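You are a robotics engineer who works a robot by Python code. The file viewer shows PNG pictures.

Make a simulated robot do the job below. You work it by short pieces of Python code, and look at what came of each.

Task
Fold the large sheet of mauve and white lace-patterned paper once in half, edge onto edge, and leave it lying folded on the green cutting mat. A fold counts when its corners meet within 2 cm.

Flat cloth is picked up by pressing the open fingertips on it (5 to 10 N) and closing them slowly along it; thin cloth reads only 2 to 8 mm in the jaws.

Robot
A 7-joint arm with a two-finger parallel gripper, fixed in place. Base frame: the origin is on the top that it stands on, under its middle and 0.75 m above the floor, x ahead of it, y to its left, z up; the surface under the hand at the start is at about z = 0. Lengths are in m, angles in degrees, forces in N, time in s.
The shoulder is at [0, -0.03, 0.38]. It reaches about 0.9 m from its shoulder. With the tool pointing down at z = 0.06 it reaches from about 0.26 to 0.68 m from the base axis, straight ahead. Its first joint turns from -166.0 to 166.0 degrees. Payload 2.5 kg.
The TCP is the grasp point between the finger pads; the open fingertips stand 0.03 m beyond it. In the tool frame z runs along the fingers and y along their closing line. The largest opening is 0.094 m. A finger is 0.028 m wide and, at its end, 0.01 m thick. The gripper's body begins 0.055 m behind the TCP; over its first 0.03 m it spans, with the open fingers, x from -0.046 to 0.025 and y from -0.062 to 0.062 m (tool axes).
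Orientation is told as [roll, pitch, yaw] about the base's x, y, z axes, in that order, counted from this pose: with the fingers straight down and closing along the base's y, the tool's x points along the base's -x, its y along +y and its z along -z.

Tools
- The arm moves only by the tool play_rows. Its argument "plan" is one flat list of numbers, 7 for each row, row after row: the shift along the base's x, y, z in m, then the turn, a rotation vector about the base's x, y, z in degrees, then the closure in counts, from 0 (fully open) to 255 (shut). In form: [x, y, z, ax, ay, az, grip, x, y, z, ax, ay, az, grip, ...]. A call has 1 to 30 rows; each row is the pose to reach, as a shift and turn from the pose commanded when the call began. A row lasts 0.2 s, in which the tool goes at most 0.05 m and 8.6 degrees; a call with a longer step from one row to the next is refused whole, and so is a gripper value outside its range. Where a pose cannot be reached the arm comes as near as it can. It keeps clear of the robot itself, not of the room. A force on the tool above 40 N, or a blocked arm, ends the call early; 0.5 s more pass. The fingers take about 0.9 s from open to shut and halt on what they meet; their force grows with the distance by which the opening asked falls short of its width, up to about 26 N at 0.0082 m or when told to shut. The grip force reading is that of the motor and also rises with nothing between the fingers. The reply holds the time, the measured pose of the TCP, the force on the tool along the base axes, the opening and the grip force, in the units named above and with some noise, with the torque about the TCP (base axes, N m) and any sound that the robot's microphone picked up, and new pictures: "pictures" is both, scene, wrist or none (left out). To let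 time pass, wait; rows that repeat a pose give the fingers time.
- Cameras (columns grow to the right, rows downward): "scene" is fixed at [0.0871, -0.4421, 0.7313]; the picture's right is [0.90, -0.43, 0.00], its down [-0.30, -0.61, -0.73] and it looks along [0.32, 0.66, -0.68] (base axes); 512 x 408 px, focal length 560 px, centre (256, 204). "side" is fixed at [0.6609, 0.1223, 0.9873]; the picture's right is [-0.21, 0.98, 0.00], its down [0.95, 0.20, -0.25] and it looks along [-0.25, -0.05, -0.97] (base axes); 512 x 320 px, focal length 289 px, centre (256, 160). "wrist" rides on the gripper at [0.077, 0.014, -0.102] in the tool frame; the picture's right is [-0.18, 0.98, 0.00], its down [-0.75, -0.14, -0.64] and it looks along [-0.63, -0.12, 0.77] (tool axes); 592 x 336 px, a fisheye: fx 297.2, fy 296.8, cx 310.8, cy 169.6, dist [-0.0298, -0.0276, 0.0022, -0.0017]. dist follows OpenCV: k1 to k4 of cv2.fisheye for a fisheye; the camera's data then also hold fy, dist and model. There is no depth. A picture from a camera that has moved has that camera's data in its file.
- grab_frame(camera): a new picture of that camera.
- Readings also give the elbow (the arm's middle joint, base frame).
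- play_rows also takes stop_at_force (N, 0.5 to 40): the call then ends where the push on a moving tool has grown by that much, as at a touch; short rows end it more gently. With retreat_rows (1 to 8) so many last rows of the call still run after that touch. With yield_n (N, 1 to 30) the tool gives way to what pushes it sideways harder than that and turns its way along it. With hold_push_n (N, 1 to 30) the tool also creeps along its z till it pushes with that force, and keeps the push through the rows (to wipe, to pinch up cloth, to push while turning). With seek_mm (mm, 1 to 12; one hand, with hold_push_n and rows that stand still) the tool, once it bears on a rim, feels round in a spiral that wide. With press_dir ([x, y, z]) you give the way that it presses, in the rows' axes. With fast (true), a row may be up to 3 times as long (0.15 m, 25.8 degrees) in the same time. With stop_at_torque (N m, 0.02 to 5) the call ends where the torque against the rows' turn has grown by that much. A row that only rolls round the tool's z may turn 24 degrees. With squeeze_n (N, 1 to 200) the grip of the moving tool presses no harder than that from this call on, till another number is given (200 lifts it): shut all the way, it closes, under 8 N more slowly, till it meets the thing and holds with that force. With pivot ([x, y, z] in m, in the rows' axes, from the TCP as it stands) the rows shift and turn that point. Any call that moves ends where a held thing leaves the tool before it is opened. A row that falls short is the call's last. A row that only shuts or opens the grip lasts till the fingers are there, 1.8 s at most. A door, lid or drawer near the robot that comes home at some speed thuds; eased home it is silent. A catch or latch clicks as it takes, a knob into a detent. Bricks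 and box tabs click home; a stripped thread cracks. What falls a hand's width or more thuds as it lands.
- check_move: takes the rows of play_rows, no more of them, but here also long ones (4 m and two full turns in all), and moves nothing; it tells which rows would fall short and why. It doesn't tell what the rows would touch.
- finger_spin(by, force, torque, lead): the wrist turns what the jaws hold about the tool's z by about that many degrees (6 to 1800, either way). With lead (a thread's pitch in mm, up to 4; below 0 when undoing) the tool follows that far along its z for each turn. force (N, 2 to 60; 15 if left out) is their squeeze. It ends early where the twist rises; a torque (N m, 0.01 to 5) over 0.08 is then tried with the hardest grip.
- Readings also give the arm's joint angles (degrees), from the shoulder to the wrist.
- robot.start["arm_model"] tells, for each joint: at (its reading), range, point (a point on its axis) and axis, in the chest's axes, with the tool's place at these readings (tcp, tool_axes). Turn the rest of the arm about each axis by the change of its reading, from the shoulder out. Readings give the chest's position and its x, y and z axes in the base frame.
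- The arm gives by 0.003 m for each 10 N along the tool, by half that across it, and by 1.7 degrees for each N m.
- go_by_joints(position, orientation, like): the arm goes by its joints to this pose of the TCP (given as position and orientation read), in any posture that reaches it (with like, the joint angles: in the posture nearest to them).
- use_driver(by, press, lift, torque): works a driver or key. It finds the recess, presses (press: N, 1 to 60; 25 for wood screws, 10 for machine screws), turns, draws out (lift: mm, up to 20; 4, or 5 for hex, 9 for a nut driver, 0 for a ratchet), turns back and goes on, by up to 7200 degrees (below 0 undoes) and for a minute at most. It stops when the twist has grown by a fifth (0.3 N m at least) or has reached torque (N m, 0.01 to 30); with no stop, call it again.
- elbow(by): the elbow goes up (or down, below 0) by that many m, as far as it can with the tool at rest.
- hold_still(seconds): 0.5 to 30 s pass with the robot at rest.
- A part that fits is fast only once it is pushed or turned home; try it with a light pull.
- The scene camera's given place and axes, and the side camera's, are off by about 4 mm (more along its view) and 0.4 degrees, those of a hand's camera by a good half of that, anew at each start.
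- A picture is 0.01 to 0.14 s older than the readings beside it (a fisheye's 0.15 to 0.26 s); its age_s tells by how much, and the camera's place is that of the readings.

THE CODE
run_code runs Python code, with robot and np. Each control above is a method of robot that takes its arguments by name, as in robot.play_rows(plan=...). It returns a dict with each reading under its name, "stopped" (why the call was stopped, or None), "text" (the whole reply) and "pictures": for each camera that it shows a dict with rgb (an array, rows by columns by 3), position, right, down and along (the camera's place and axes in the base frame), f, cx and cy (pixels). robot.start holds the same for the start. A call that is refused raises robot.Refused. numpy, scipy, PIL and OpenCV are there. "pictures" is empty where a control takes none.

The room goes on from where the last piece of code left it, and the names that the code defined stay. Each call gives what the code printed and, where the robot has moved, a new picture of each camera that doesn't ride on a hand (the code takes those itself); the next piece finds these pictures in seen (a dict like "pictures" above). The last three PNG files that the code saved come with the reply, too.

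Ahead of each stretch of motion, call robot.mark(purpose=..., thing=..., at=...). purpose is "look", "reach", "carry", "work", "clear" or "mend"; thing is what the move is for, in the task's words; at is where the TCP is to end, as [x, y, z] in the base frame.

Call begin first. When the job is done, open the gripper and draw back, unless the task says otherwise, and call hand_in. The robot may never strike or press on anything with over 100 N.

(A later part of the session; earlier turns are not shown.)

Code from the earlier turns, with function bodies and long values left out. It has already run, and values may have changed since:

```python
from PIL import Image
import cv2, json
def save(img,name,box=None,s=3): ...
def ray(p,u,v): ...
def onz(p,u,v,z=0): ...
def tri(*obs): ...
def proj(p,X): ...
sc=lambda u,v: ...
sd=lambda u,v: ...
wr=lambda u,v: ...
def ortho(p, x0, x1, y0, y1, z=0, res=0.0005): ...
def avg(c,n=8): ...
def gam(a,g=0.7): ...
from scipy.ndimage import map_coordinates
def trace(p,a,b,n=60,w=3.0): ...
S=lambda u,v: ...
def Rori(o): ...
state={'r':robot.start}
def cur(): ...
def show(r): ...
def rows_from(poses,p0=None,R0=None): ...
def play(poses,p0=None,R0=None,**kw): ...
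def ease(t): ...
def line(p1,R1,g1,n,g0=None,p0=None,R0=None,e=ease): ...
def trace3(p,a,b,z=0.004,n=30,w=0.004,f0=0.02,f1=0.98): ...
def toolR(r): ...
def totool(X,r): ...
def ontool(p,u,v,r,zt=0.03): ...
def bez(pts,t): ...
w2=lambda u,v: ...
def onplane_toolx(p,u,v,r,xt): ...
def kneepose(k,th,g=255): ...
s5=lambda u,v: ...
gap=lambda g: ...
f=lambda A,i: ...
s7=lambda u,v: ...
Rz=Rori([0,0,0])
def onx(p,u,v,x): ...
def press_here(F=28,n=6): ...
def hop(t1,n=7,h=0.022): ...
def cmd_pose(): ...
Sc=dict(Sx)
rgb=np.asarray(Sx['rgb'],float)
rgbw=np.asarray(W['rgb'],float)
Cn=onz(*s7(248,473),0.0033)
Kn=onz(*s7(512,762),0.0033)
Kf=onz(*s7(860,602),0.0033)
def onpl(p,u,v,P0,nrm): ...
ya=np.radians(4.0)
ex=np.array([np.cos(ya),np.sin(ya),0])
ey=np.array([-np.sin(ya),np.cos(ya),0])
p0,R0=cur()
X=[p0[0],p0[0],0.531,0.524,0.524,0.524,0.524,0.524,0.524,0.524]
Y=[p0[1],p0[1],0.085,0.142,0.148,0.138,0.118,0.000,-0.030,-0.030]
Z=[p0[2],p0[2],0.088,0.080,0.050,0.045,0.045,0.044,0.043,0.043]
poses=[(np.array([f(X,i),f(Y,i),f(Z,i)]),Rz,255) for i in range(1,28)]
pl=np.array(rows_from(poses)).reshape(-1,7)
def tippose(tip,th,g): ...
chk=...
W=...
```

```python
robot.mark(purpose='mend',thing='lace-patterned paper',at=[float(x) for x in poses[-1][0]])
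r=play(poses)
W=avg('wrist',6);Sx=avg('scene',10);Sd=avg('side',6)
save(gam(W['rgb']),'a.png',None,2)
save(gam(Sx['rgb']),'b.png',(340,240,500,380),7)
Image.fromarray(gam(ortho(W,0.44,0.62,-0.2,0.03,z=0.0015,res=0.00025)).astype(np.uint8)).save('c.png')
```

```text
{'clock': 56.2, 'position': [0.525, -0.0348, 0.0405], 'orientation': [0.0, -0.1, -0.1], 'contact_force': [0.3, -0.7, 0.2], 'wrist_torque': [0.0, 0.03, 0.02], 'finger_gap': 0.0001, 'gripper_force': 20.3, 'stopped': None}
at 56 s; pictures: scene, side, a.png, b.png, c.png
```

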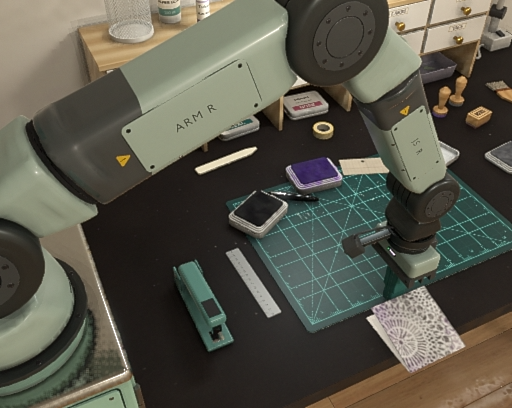

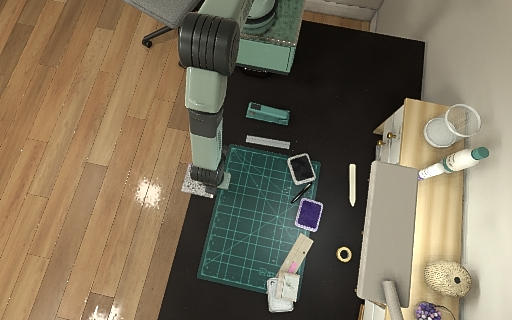

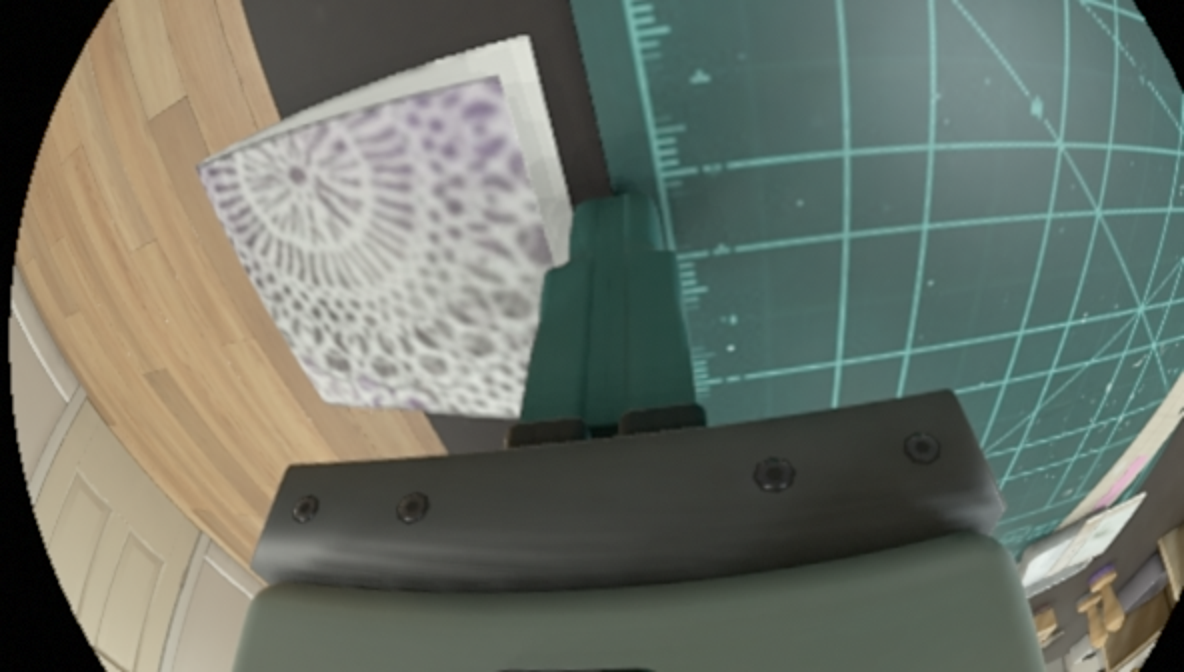

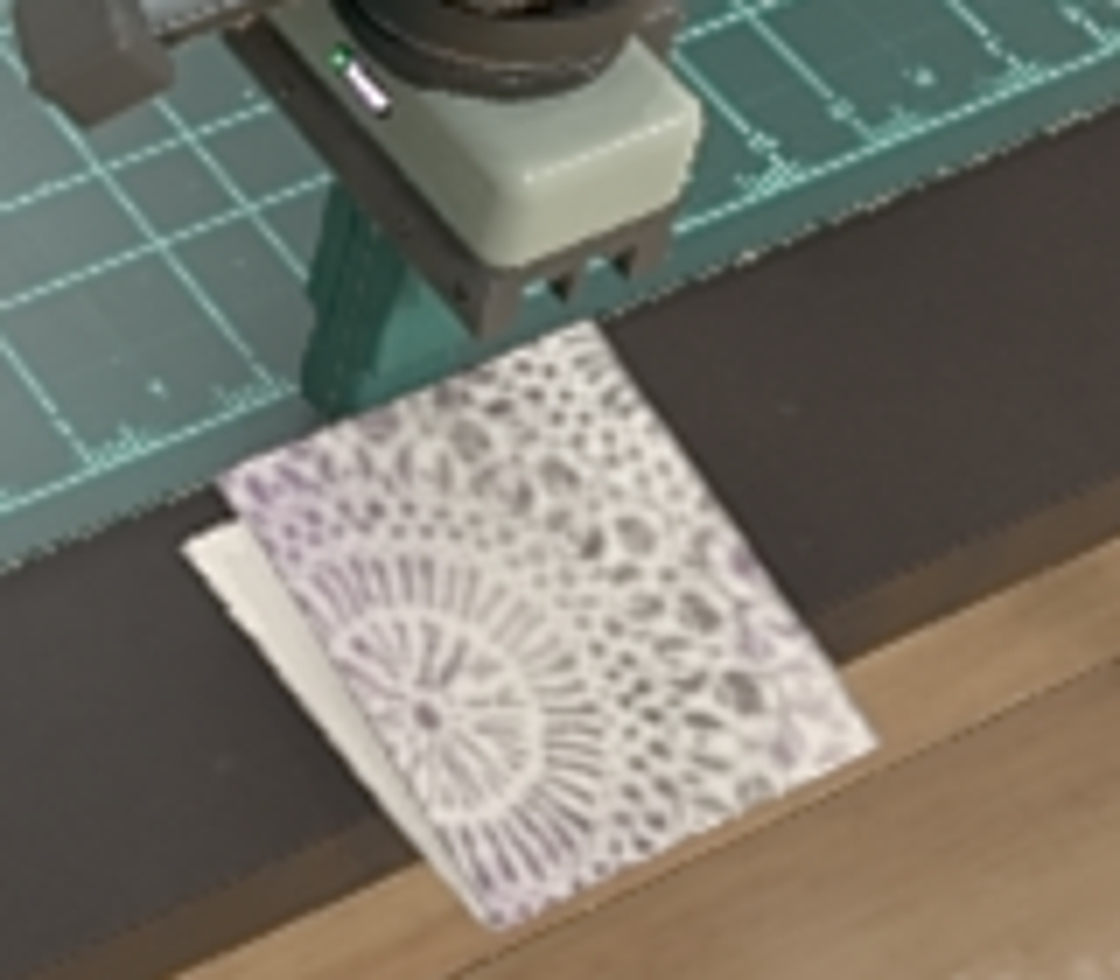

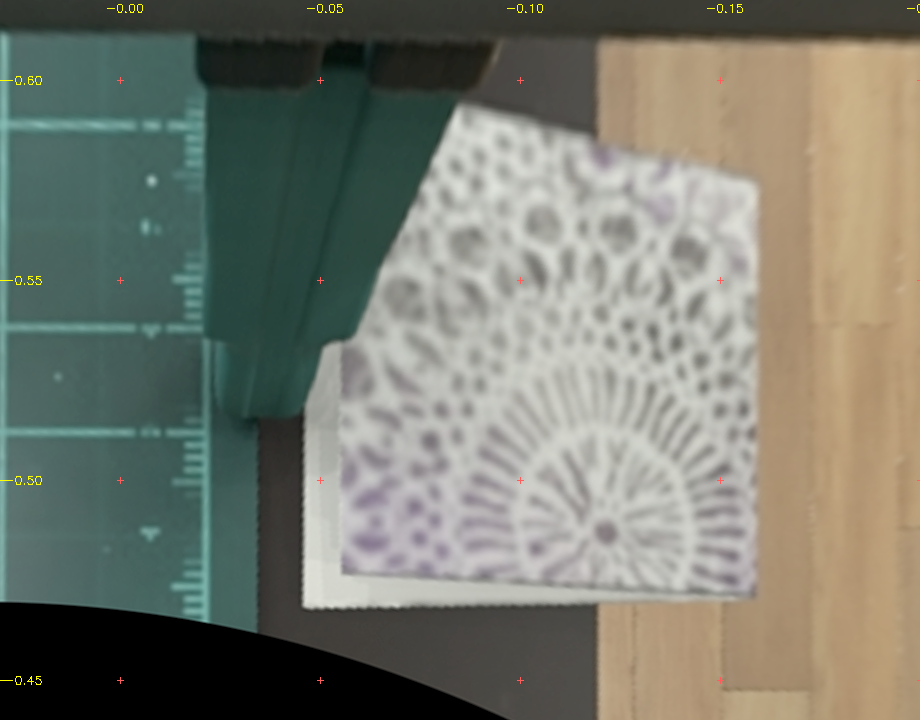

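```python
p0,R0=cur();tip0=p0+[0,0,-0.03]
T=[-0.01,0,3,6,10,14,17,20,23,23.01]
Y=[tip0[1],tip0[1],-0.029,-0.048,-0.112,-0.163,-0.170,-0.155,-0.136,-0.136]
Z=[tip0[2],tip0[2],0.030,0.066,0.076,0.058,0.026,0.012,0.010,0.010]
TH=[0,0,0,11,37,61,68,68,68,68]
G=[255,255,255,230,150,90,80,80,80,80]
poses=[tippose([0.5225+0.0025*max(0,1-i/10),f(Y,i),f(Z,i)],f(TH,i),min(255,round(f(G,i)))) for i in range(1,24)]
pl=np.array(rows_from(poses)).reshape(-1,7);print(np.abs(np.diff(np.vstack([np.zeros(7),pl]),axis=0)).max(0))
chk=robot.check_move(plan=rows_from(poses));print(chk['text'])
if 'every row' in chk['text']:
    robot.mark(purpose='reach',thing='crease of the lace-patterned paper',at=[float(x) for x in tippose([0.5225,-0.1185,0.010],68,0)[0]])
    r=play(poses)
    print(r['elbow'],r['joint angles'])
    W=avg('wrist',6);Sd=avg('side',6)
    save(gam(W['rgb']),'a.png',None,2)
    save(gam(Sd['rgb']),'c.png',(130,130,260,230),7)
```

```text
[  0.0003   0.0217   0.0144   7.1015   0.1      0.1    255.    ]
every row is in reach
{'clock': 61.1, 'position': [0.5247, -0.1609, 0.0208], 'orientation': [68.0, -0.4, 0.4], 'contact_force': [-0.6, -0.3, 0.1], 'wrist_torque': [0.02, 0.0, -0.02], 'finger_gap': 0.0638, 'gripper_force': 0.1, 'stopped': None}
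[0.2785, -0.2512, 0.2858] [42.1, 99.8, 32.9, 38.2, 18.6, 87.4, -43.2]
at 61 s; pictures: scene, side, a.png, c.png
```

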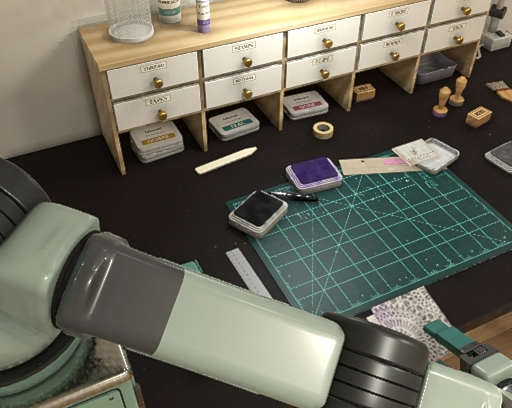

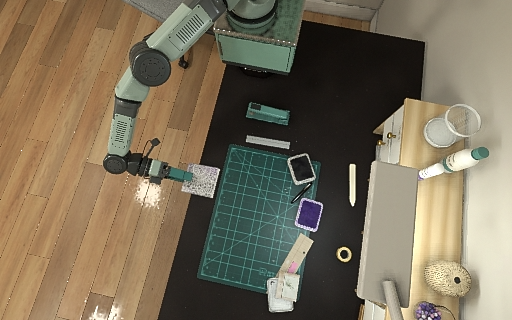

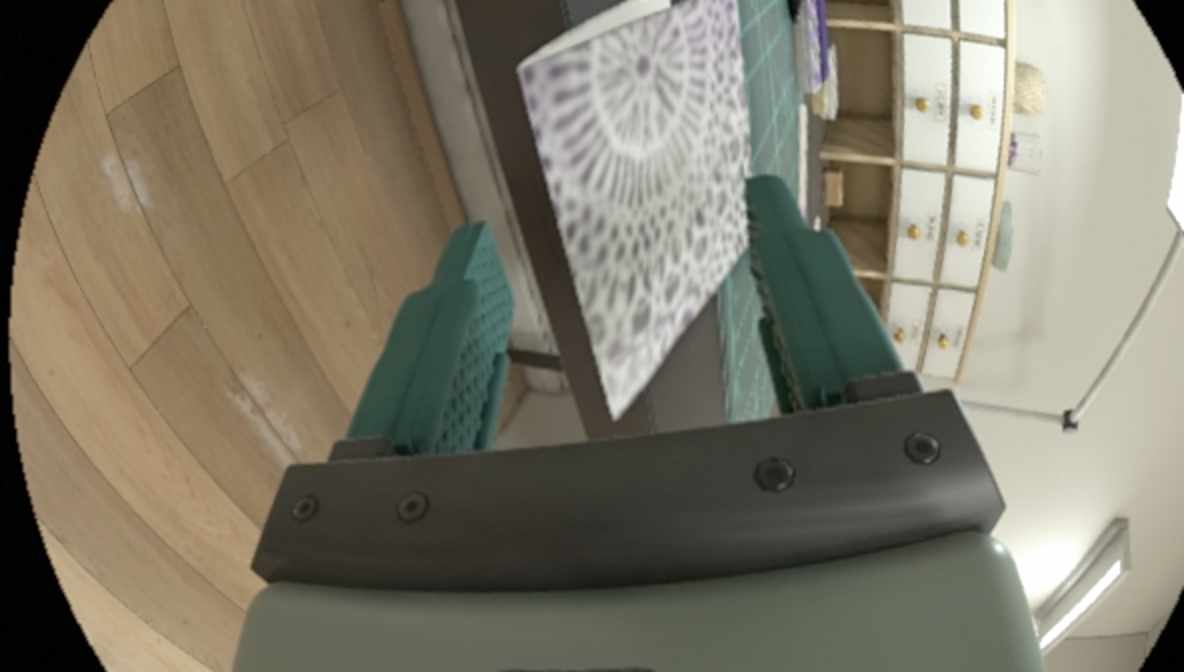

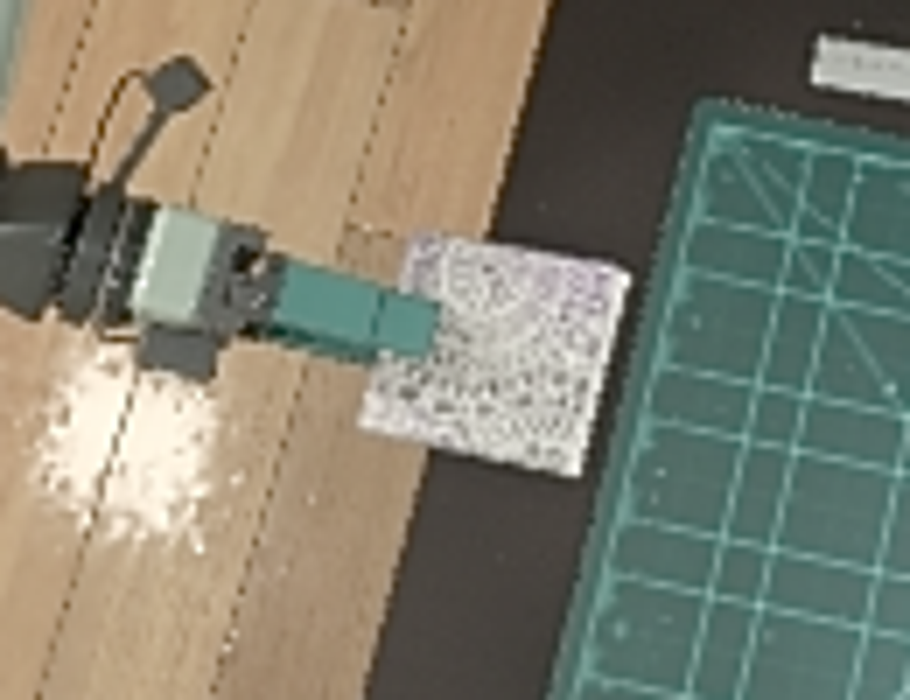

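```python
r=state['r']
print(onx(*w2(517,67),0.470),onx(*w2(616,420),0.574))
print(onz(*w2(517,67),0.002),onz(*w2(616,420),0.002))
print('table edge',onz(*w2(655,432),0.0),onz(*w2(568,10),0.0))
print('tip',np.array(r['position'])+0.03*toolR(r)[:,2])
im=cv2.resize(gam(W['rgb'],0.5).astype(np.uint8),None,fx=3,fy=3,interpolation=cv2.INTER_CUBIC)
for x in np.arange(0.46,0.66,0.01):
    uv=proj(W,[x,-0.1195,0])[0]*3;cv2.circle(im,(int(uv[0]),int(uv[1])),2,(255,0,0),-1)
for x in np.arange(0.47,0.575,0.013):
    uv=proj(W,[x,-0.158,0.002])[0]*3;cv2.circle(im,(int(uv[0]),int(uv[1])),2,(0,0,255),-1)
Image.fromarray(im[0:720,600:1250]).save('a.png')
```

```text
[ 0.47   -0.1552  0.0082] [ 0.574  -0.1509  0.0066]
[ 0.4722 -0.146   0.002 ] [ 0.5828 -0.1439  0.002 ]
table edge [ 0.6201 -0.117   0.    ] [ 0.4655 -0.115  -0.    ]
tip [ 0.5246 -0.1331  0.0096]
at 61 s; pictures: a.png
```

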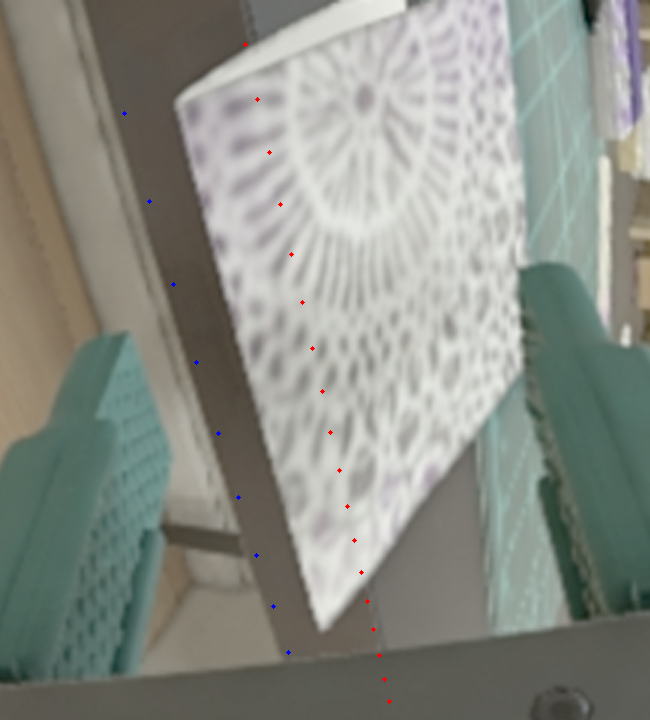

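```python
p0,R0=cur()
p1=p0+[-0.0015,0.0140,0.0005]
robot.mark(purpose='reach',thing='crease of the lace-patterned paper',at=[float(x) for x in p1])
poses=[(p0+(p1-p0)*s,R0,g) for s,g in [(0.3,80),(0.7,90),(0.95,115),(1,150),(1,190),(1,225),(1,255),(1,255)]]
r=play(poses)
print('tip',np.array(r['position'])+0.03*toolR(r)[:,2])
W=avg('wrist',6);Sd=avg('side',6)
save(gam(W['rgb']),'a.png',None,2)
save(gam(Sd['rgb']),'c.png',(130,130,260,230),7)
```

```text
{'clock': 64.0, 'position': [0.5223, -0.1476, 0.0205], 'orientation': [68.1, -0.3, 0.3], 'contact_force': [-0.6, 0.7, -0.4], 'wrist_torque': [0.0, 0.0, -0.03], 'finger_gap': 0.006, 'gripper_force': 15.9, 'stopped': None}
tip [ 0.5222 -0.1198  0.0093]
at 64 s; pictures: scene, side, a.png, c.png
```

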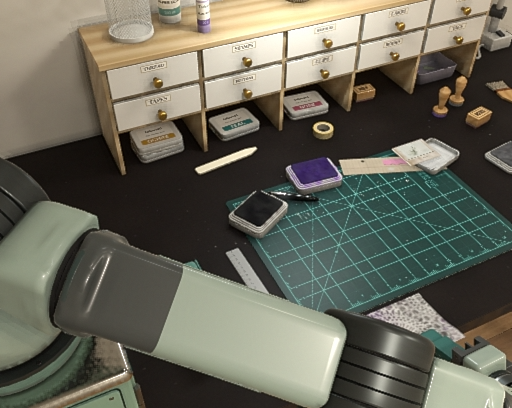

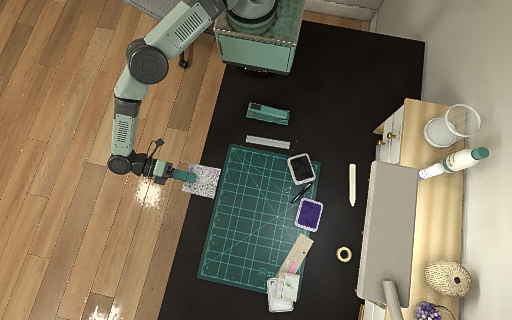

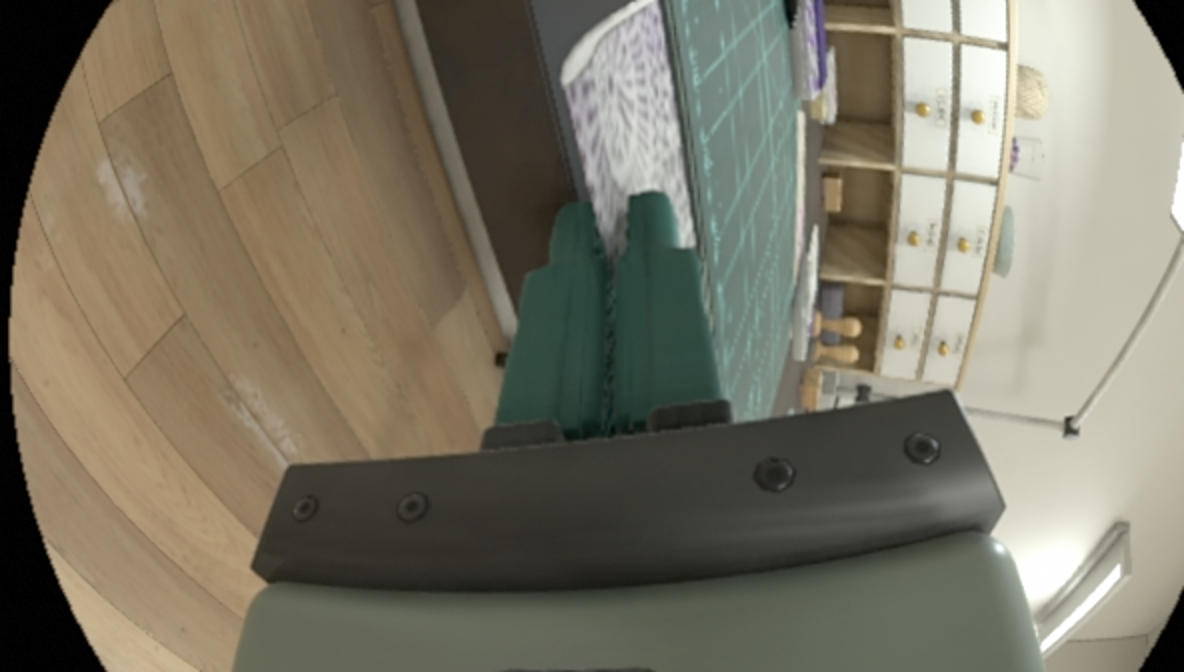

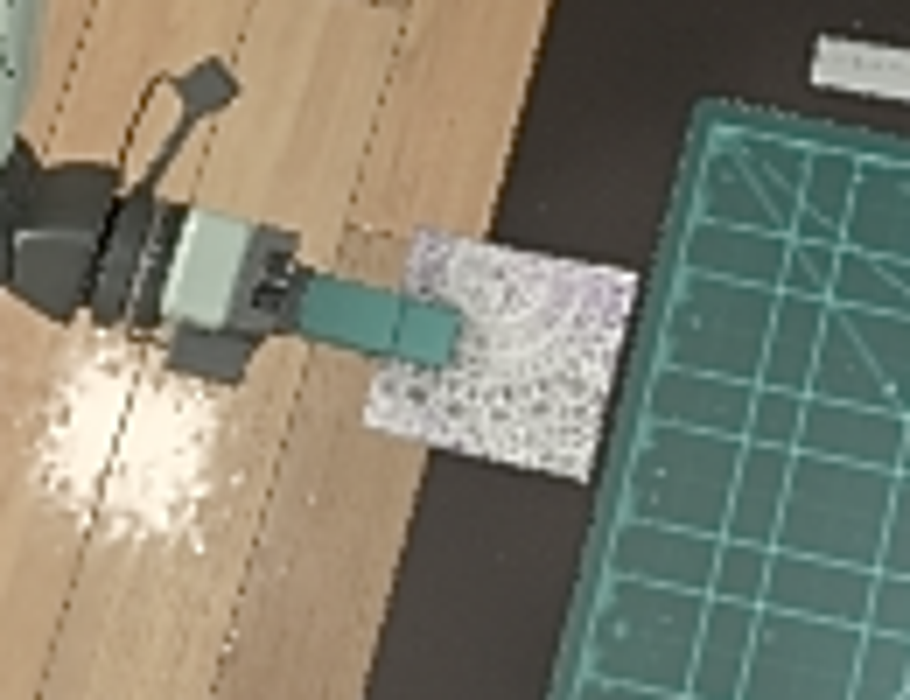

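```python
KZ=0.042
def kneepose(k,th,g=255):
    t=np.radians(th);return (np.array(k,float)-KZ*np.array([0,np.sin(t),-np.cos(t)]),Rori([th,0,0]),g)
p0,R0=cur();k0=p0+KZ*toolR(state['r'])[:,2];k1=np.array([0.52,0.030,0.084])
n=17;poses=[]
for t in np.arange(1,n+1)/n:
    s=ease(t)
    k=bez([k0,k0+[0,0,0.07],k1+[0,-0.06,0.012],k1],s)
    poses.append(kneepose(k,68.1-(68.1+8)*ease(np.clip((t-0.08)/0.92,0,1))))
pl=np.array(rows_from(poses)).reshape(-1,7);print(np.abs(np.diff(np.vstack([np.zeros(7),pl]),axis=0)).max(0))
print(robot.check_move(plan=rows_from(poses))['text'])
robot.mark(purpose='carry',thing='lace-patterned paper',at=[float(x) for x in poses[-1][0]])
r=play(poses)
W=avg('wrist',6);Sx=avg('scene',10)
save(gam(W['rgb']),'a.png',(200,0,420,200),5)
save(gam(Sx['rgb']),'b.png',(290,170,450,310),7)
```

```text
[  0.0003   0.0203   0.0142   7.2764   0.3      0.3    255.    ]
every row is in reach
{'clock': 67.7, 'position': [0.5186, 0.0371, 0.1285], 'orientation': [-8.3, 0.1, -0.4], 'contact_force': [-0.3, 0.2, -0.6], 'wrist_torque': [0.03, 0.01, 0.03], 'finger_gap': 0.006, 'gripper_force': 15.9, 'stopped': None}
at 68 s; pictures: scene, side, a.png, b.png
```

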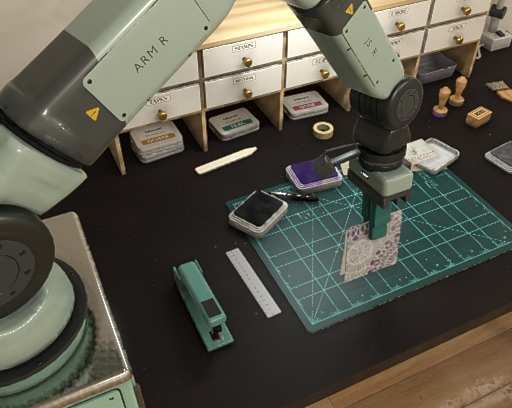

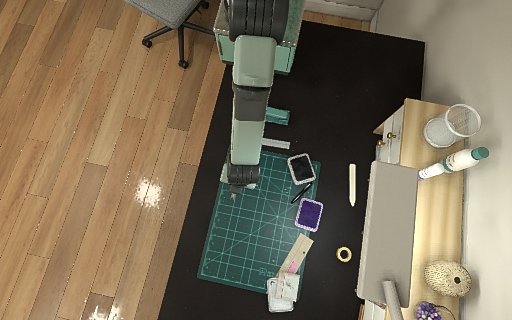

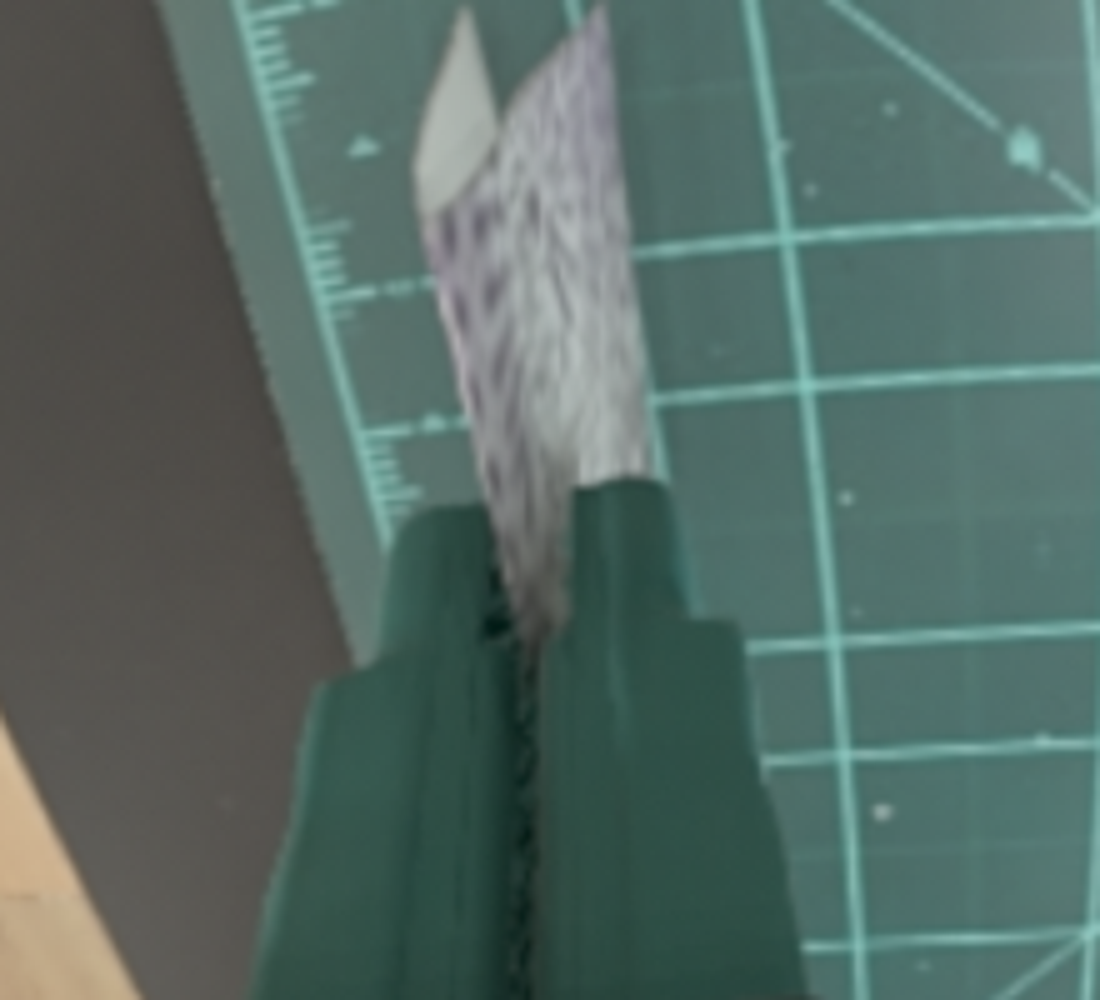

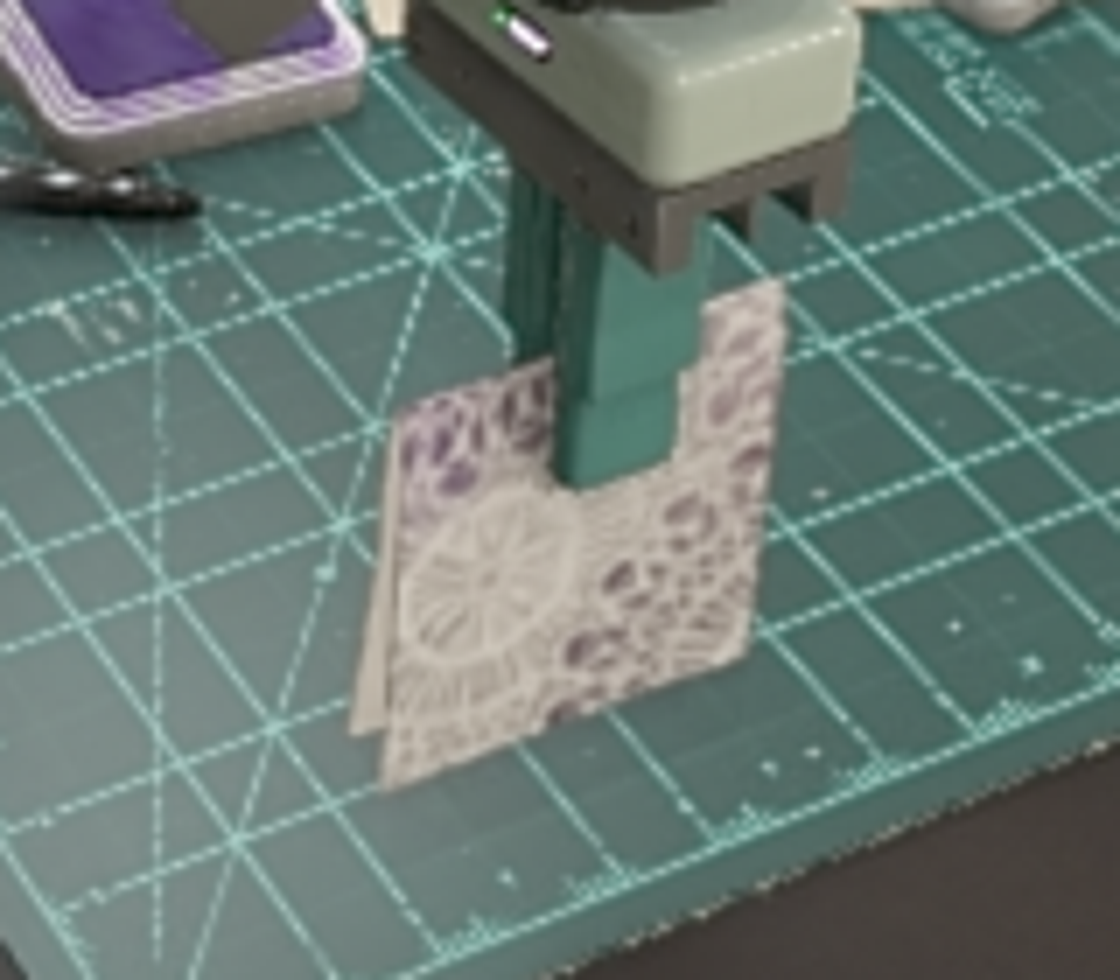

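```python
r=state['r']
Sc=dict(Sx);Sc['position']=np.array(Sx['position'])+np.array([-0.0028,0.0032,0])
w5=lambda u,v:(W,200+u/5,v/5)
s7b=lambda u,v:(Sc,290+u/7,170+v/7)
for n,(a,b) in dict(C=(w5(464,2),s7b(381,793)),D=(w5(604,-2),s7b(349,738)),apex=(w5(425,222),s7b(394,414))).items():
    X,e=tri(a,b);print(n,X,totool(X,r),np.round(e,4))
for n,(u,v) in dict(B=(748,660),apexfar=(786,277)).items(): print(n,onplane_toolx(*s7b(u,v),r,-0.0512))
for n,(u,v) in dict(C=(381,793),D=(349,738),apex=(394,414)).items(): print(n,onplane_toolx(*s7b(u,v),r,0.0512))
# earlier view of D hanging straight, for comparison
print(onplane_toolx(W,200+483/5,35/5,r,0.049),onplane_toolx(W,200+604/5,0,r,0.051),onplane_toolx(W,200+464/5,0,r,0.052))
```

```text
C [0.4631 0.0176 0.0207] [ 0.0552 -0.0041  0.1096] [0.0008 0.0008]
D [0.4663 0.0363 0.0184] [0.0521 0.0148 0.1092] [0.0007 0.0007]
apex [0.4658 0.036  0.1281] [ 0.0528 -0.0014  0.0007] [0.002 0.002]
B [-0.0512  0.001   0.1186]
apexfar [-0.0512  0.0028  0.0053]
C [0.0512 0.0031 0.1176]
D [0.0512 0.0174 0.1118]
apex [0.0512 0.0044 0.006 ]
[ 0.049  -0.0029  0.11  ] [0.051  0.0144 0.1105] [ 0.052  -0.0064  0.1359]
at 68 s; pictures: none, as the robot has not moved
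```

```python
from scipy.optimize import minimize,brentq
h=0.0222
def shape(x):
    z0=x[0];b=x[1:6];t=x[6:11]
    zb=z0+np.r_[0,np.cumsum(h*np.sin(b))];zt=z0+np.r_[0,np.cumsum(h*np.sin(t))]
    return zb,zt
def solve(k,g0,s,kD,kC):
    # kD,kC: knee set, + = concave up
    def E(x):
        zb,zt=shape(x);b=x[1:6];t=x[6:11]
        rb=np.radians([s,kC,0,0]);rt=np.radians([-s,kD,0,0])
        e=0.5*k*(np.sum((np.diff(b)-rb)**2)+np.sum((np.diff(t)-rt)**2)+(t[0]-b[0]-np.radians(g0))**2)
        e+=h*(np.sum((zb[1:]+zb[:-1])/2)+np.sum((zt[1:]+zt[:-1])/2))
        return e*1e3
    cons=[{'type':'ineq','fun':lambda x:shape(x)[0]*100},{'type':'ineq','fun':lambda x:(shape(x)[1]-shape(x)[0]-0.003)[1:]*100}]
    x=minimize(E,np.r_[0.002,np.zeros(5),np.full(5,0.3)],constraints=cons,method='SLSQP',options=dict(maxiter=500,ftol=1e-12)).x
    return shape(x)
for k in (0.025,0.04,0.08):
    for s in (0,6):
        g0=brentq(lambda g:(lambda z:z[1][-1]-z[0][-1])(solve(k,g,s,13,-3))-0.031,5,90)
        zb,zt=solve(k,g0,s,13,-3);print('k',k,'s',s,'g0',round(g0,1),np.round(zb*1e3),np.round(zt*1e3))
        for kD,kC in ((0,-11),(-8,-19),(-14,-25),(-19,-25),(-20,-32)):
            zb,zt=solve(k,g0,s,kD,kC);print('   ',kD,kC,'gap',round((zt[-1]-zb[-1])*1e3,1),'maxh',round(zt.max()*1e3),np.round(zb*1e3))
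```

```text
k 0.025 s 0 g0 38.9 [ 3. -0. -0. -0. -0. -0.] [ 3. 10. 13. 20. 25. 31.]
    0 -11 gap 19.5 maxh 19 [ 2. -0.  1. -0. -0. -0.]
    -8 -19 gap 17.5 maxh 17 [ 0. -0.  3.  0. -0. -0.]
    -14 -25 gap 11.1 maxh 16 [-0. -0.  4.  1. -0. -0.]
    -19 -25 gap 5.5 maxh 16 [-0. -0.  4.  1. -0. -0.]
    -20 -32 gap 4.5 maxh 16 [-0. -0.  5.  1. -0. -0.]
k 0.025 s 6 g0 48.7 [ 5. -0. -0. -0. -0. -0.] [ 5. 13. 16. 22. 26. 31.]
    0 -11 gap 19.7 maxh 20 [ 4. -0.  1. -0. -0. -0.]
    -8 -19 gap 18.0 maxh 19 [ 2. -0.  3.  0. -0. -0.]
    -14 -25 gap 17.4 maxh 20 [ 1. -0.  4.  1. -0. -0.]
    -19 -25 gap 11.9 maxh 20 [ 1. -0.  4.  1. -0. -0.]
    -20 -32 gap 14.4 maxh 21 [-0. -0.  5.  2.  0. -0.]
k 0.04 s 0 g0 27.4 [ 2. -0.  0. -0. -0. -0.] [ 2.  7. 11. 18. 24. 31.]
    0 -11 gap 21.3 maxh 21 [ 0. -0.  1.  0. -0. -0.]
    -8 -19 gap 13.3 maxh 13 [-0. -0.  3.  1. -0. -0.]
    -14 -25 gap 9.3 maxh 13 [-0.  1.  4.  1. -0. -0.]
    -19 -25 gap 3.7 maxh 13 [-0.  1.  4.  1. -0. -0.]
    -20 -32 gap 10.6 maxh 17 [-0.  2.  7.  3.  1. -0.]
k 0.04 s 6 g0 37.1 [4. 0. 0. 0. 0. 0.] [ 4. 11. 13. 20. 25. 31.]
    0 -11 gap 21.4 maxh 21 [ 3. -0.  1.  0. -0. -0.]
    -8 -19 gap 19.9 maxh 20 [ 1. -0.  3.  1.  0. -0.]
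    -14 -25 gap 16.0 maxh 17 [-0. -0.  5.  2.  0. -0.]
    -19 -25 gap 10.3 maxh 17 [0. 0. 5. 2. 0. 0.]
    -20 -32 gap 11.1 maxh 18 [-0.  0.  6.  2.  1. -0.]
k 0.08 s 0 g0 17.4 [ 1. -0.  0. -0. -0. -0.] [ 1.  5.  8. 16. 24. 31.]
    0 -11 gap 18.9 maxh 19 [-0.  0.  2.  0. -0. -0.]
    -8 -19 gap 17.9 maxh 18 [-0.  2.  5.  2.  1. -0.]
    -14 -25 gap 18.1 maxh 18 [-0.  3.  8.  4.  2. -0.]
    -19 -25 gap 12.2 maxh 15 [-0.  3.  8.  4.  2. -0.]
    -20 -32 gap 19.4 maxh 19 [-0.  5. 11.  7.  3. -0.]
k 0.08 s 6 g0 27.0 [ 3. -0.  0. -0. -0. -0.] [ 3.  9. 11. 18. 25. 31.]
    0 -11 gap 23.2 maxh 23 [ 1. -0.  2.  1.  0. -0.]
    -8 -19 gap 18.5 maxh 18 [-0. -0.  4.  2.  1. -0.]
    -14 -25 gap 18.1 maxh 18 [-0.  1.  7.  3.  1. -0.]
    -19 -25 gap 12.3 maxh 17 [-0.  1.  7.  3.  1. -0.]
    -20 -32 gap 19.5 maxh 20 [-0.  3. 10.  6.  3. -0.]
at 68 s; pictures: none, as the robot has not moved
```

```python
KZ=0.044
p0,R0=cur();k0=p0+KZ*toolR(state['r'])[:,2];print(k0)
T=[-0.01,0,3,6,9,12,16,18,21,26,26.01]
Y=[k0[1],k0[1],0.034,0.060,0.086,0.096,0.099,0.099,0.102,0.118,0.118]
Z=[k0[2],k0[2],0.072,0.055,0.030,0.013,0.007,0.007,0.040,0.084,0.084]
TH=[-8.3,-8.3,-22,-22,-16,-3,14,14,6,10,10]
poses=[kneepose([0.52,f(Y,i),f(Z,i)],f(TH,i)) for i in range(1,27)]
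pl=np.array(rows_from(poses)).reshape(-1,7);print(np.abs(np.diff(np.vstack([np.zeros(7),pl]),axis=0)).max(0))
print(robot.check_move(plan=rows_from(poses))['text'])
robot.mark(purpose='mend',thing='lace-patterned paper',at=[float(x) for x in poses[16][0]])
r=play(poses[:17])
W=avg('wrist',6);Sx=avg('scene',10)
save(gam(W['rgb']),'a.png',None,2)
save(gam(Sx['rgb']),'b.png',(290,170,450,310),7)
print(np.array(r['position'])+KZ*toolR(r)[:,2])
```

```text
[0.5185 0.0307 0.085 ]
[  0.0014   0.0102   0.0142   6.5963   0.0876   0.403  255.    ]
every row is in reach
{'clock': 71.6, 'position': [0.5221, 0.0862, 0.0497], 'orientation': [14.1, -0.3, 0.2], 'contact_force': [0.9, -0.8, 0.3], 'wrist_torque': [-0.03, -0.04, 0.0], 'finger_gap': 0.006, 'gripper_force': 15.7, 'stopped': None}
[0.5223 0.0969 0.007 ]
at 72 s; pictures: scene, side, a.png, b.png
```

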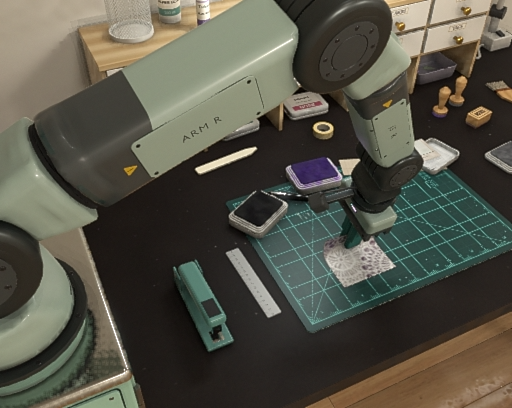

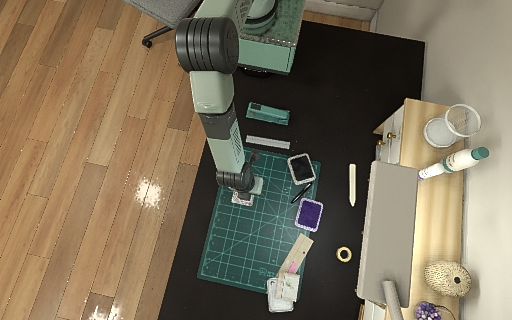

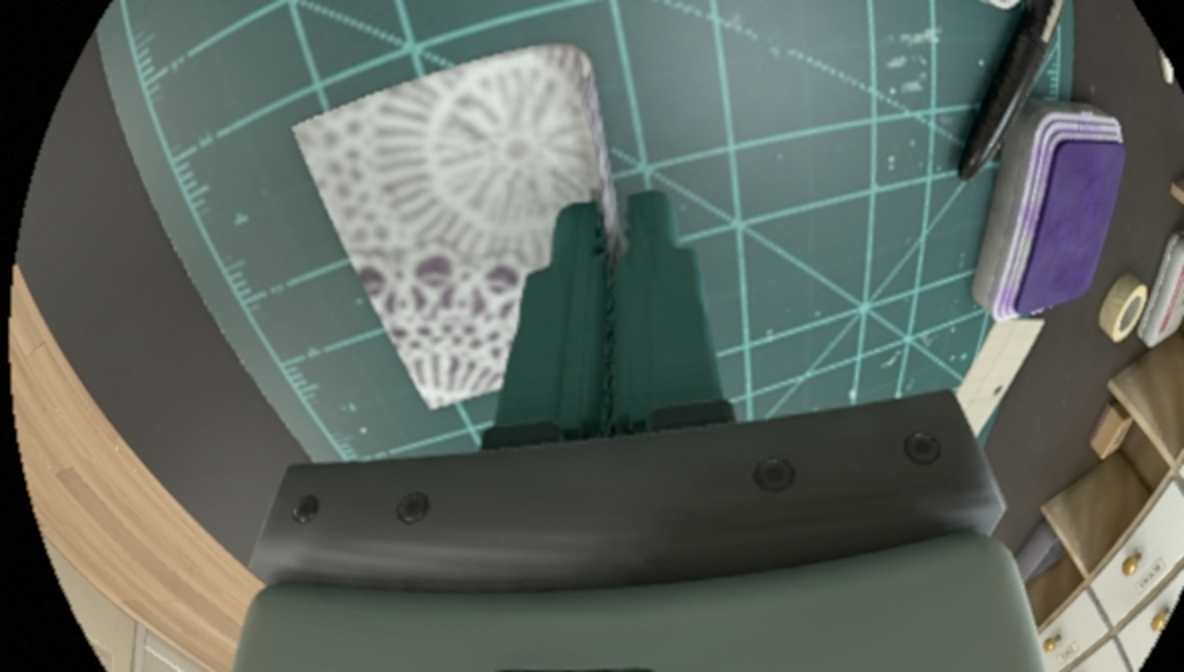

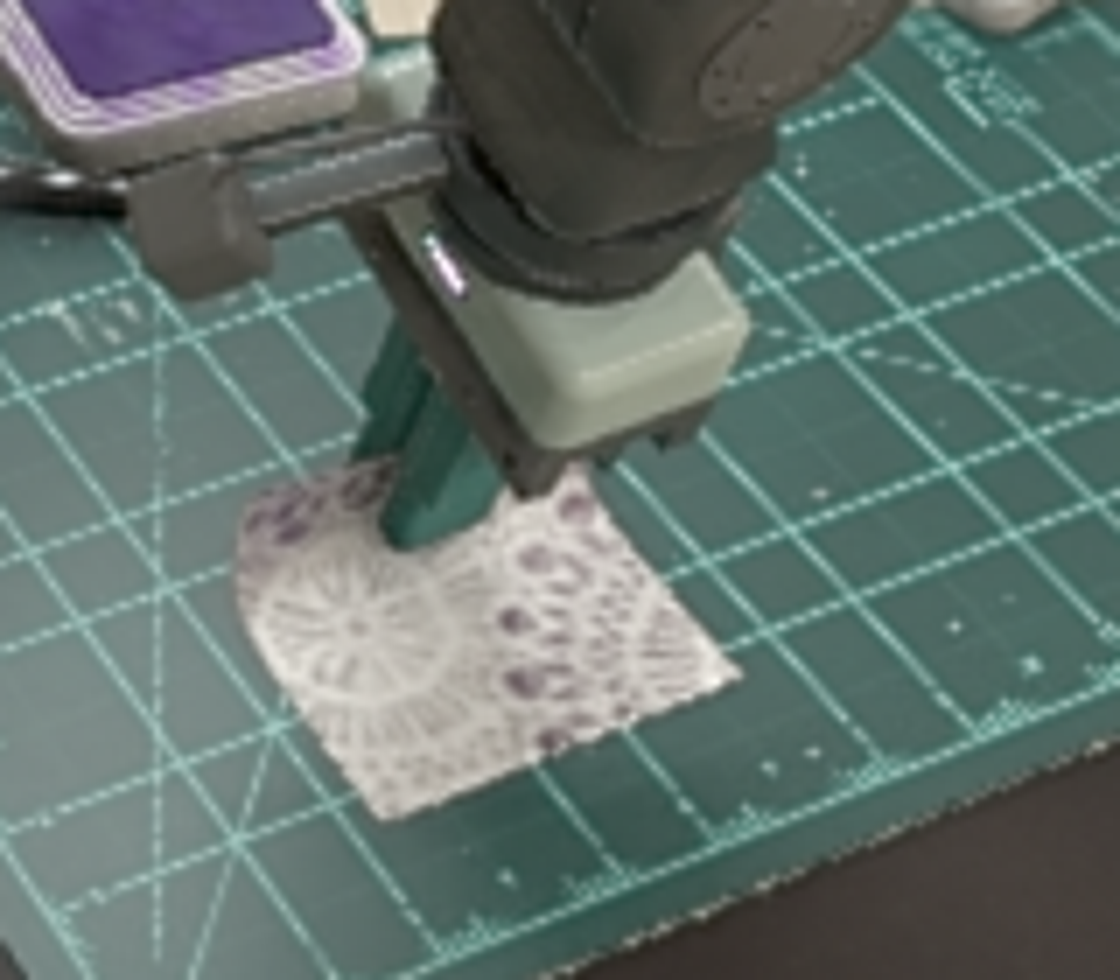

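```python
robot.mark(purpose='mend',thing='lace-patterned paper',at=[float(x) for x in poses[-1][0]])
r=play(poses[18:])
W=avg('wrist',6);Sx=avg('scene',10)
save(gam(W['rgb']),'a.png',(200,0,420,200),5)
save(gam(Sx['rgb']),'b.png',(280,150,440,290),7)
```

```text
{'clock': 73.4, 'position': [0.5194, 0.1123, 0.1259], 'orientation': [9.8, 0.1, 0.1], 'contact_force': [0.9, -0.3, 0.1], 'wrist_torque': [-0.01, 0.04, -0.02], 'finger_gap': 0.006, 'gripper_force': 15.1, 'stopped': None}
at 73 s; pictures: scene, side, a.png, b.png
```

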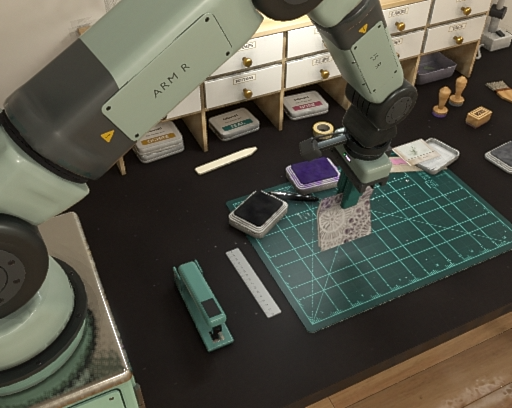

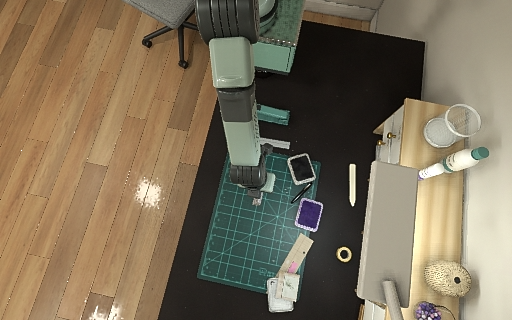

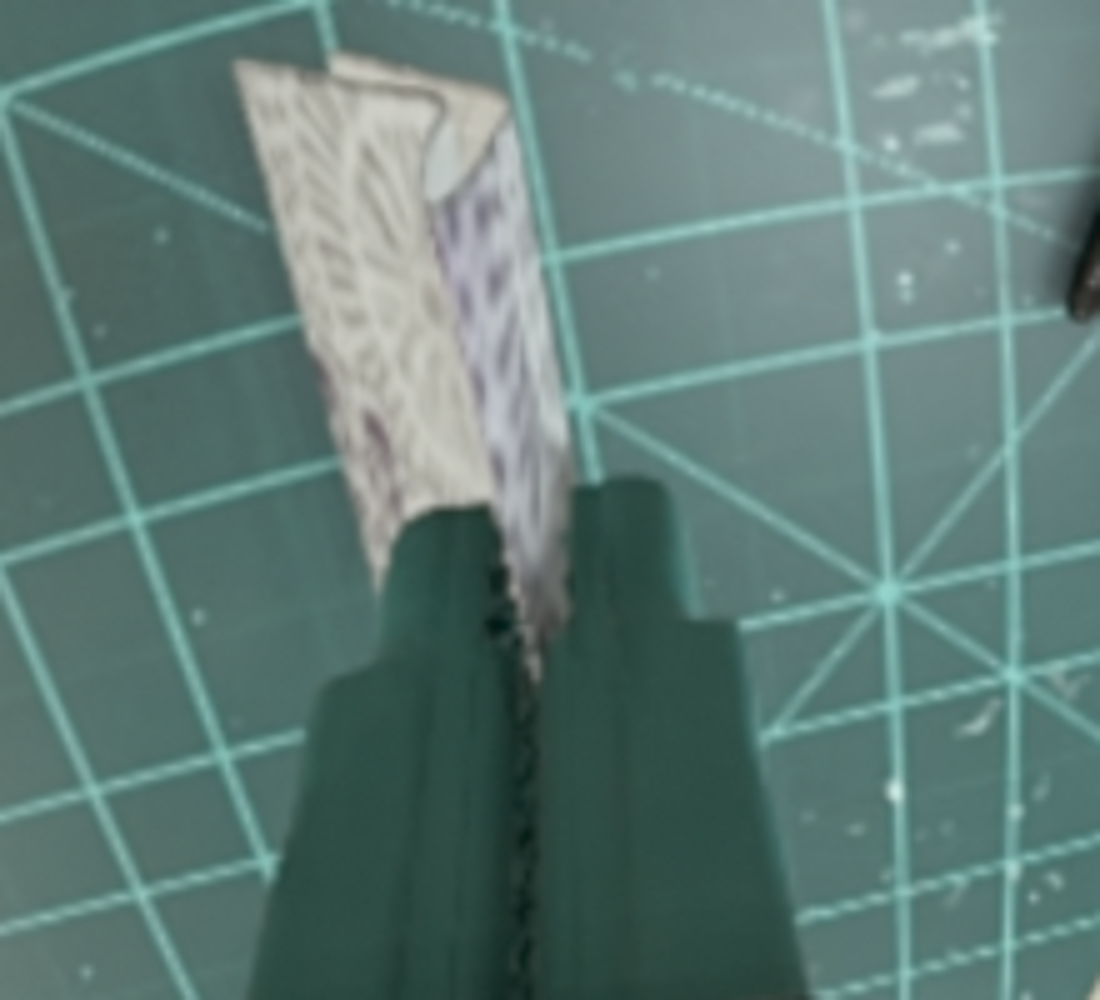

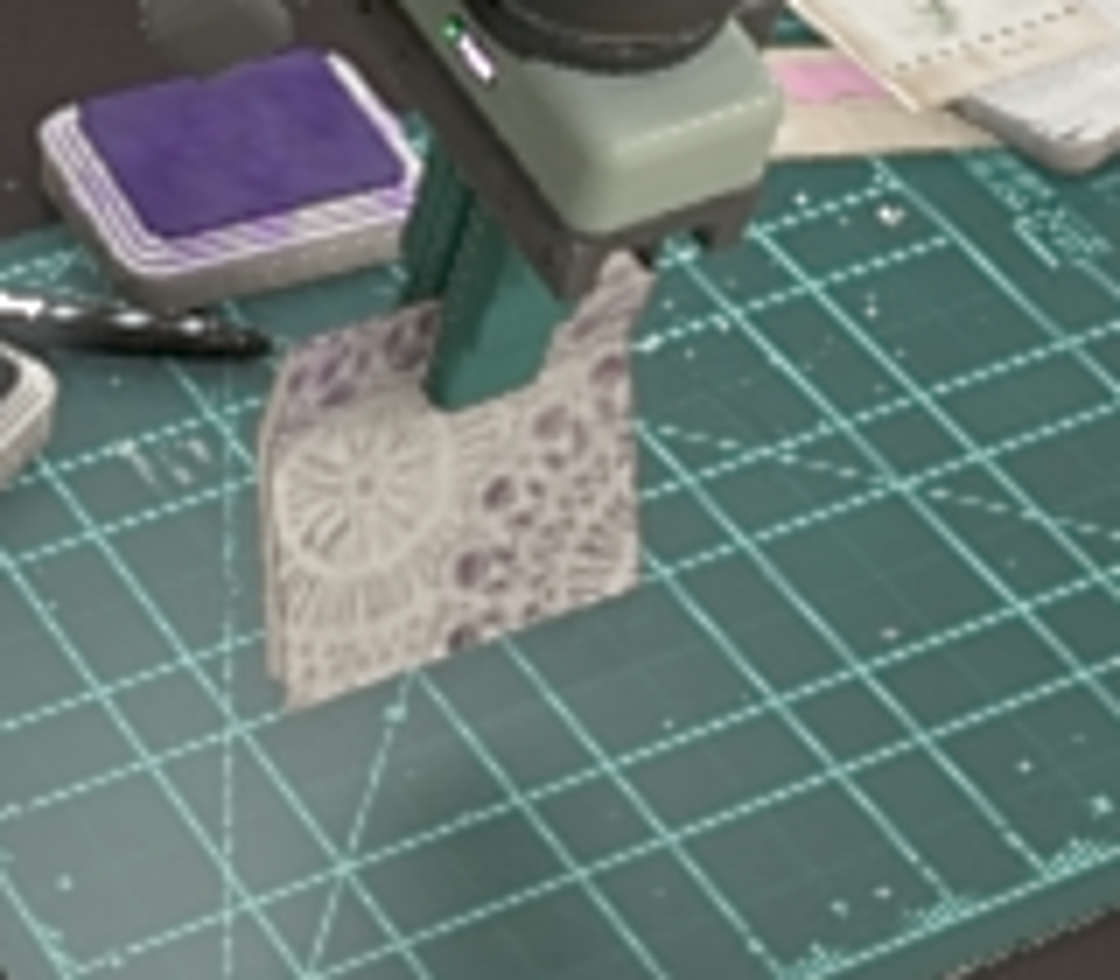

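```python
r=state['r']
Sc=dict(Sx);Sc['position']=np.array(Sx['position'])+np.array([-0.0028,0.0032,0])
s7c=lambda u,v:(Sc,280+u/7,150+v/7)
q={}
for n,(a,b) in dict(C=(w5(233,60),s7c(286,712)),D=(w5(329,51),s7c(266,680)),apex=(w5(428,205),s7c(278,362)),kneeD=(w5(508,100),s7c(260,445)),kneeC=(w5(443,100),s7c(270,455))).items():
    X,e=tri(a,b);q[n]=totool(X,r);print(n,X,q[n],np.round(e,4))
for a,b in (('C','kneeC'),('D','kneeD')):
    d=q[a]-q[b];print(a,np.degrees(np.arctan2(d[1],d[2])))
for k in (0.025,0.04,0.08):
    for s in (0,6):
        g0=brentq(lambda g:(lambda z:z[1][-1]-z[0][-1])(solve(k,g,s,13,-3))-0.031,5,90)
        print(k,s,[(kD,kC,round(float((lambda z:z[1][-1]-z[0][-1])(solve(k,g0,s,kD,kC))*1e3),1)) for kD,kC in ((-24,-30),(-24,-26),(-20,-26),(-16,-22))])
```

```text
C [0.4639 0.0944 0.0196] [ 0.0554 -0.0357  0.1018] [0.0003 0.0003]
D [0.4664 0.1075 0.0171] [ 0.0529 -0.0232  0.1065] [0.0005 0.0005]
apex [0.4657 0.1124 0.1206] [ 0.0537 -0.0007  0.0053] [0.0025 0.0025]
kneeD [0.4678 0.123  0.0836] [0.0515 0.0034 0.0437] [0.0004 0.0004]
kneeC [0.4661 0.1165 0.0866] [ 0.0532 -0.0025  0.0395] [0.0001 0.0001]
C -28.03932654210168
D -22.937873861695163
0.025 0 [(-24, -30, 3.0), (-24, -26, 3.0), (-20, -26, 4.5), (-16, -22, 8.8)]
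0.025 6 [(-24, -30, 10.0), (-24, -26, 7.6), (-20, -26, 11.8), (-16, -22, 12.1)]
0.04 0 [(-24, -30, 3.8), (-24, -26, 3.0), (-20, -26, 3.3), (-16, -22, 5.1)]
0.04 6 [(-24, -30, 4.8), (-24, -26, 4.8), (-20, -26, 9.2), (-16, -22, 13.7)]
0.08 0 [(-24, -30, 12.4), (-24, -26, 7.7), (-20, -26, 12.3), (-16, -22, 12.2)]
0.08 6 [(-24, -30, 12.5), (-24, -26, 7.8), (-20, -26, 12.4), (-16, -22, 12.2)]
at 73 s; pictures: none, as the robot has not moved
```

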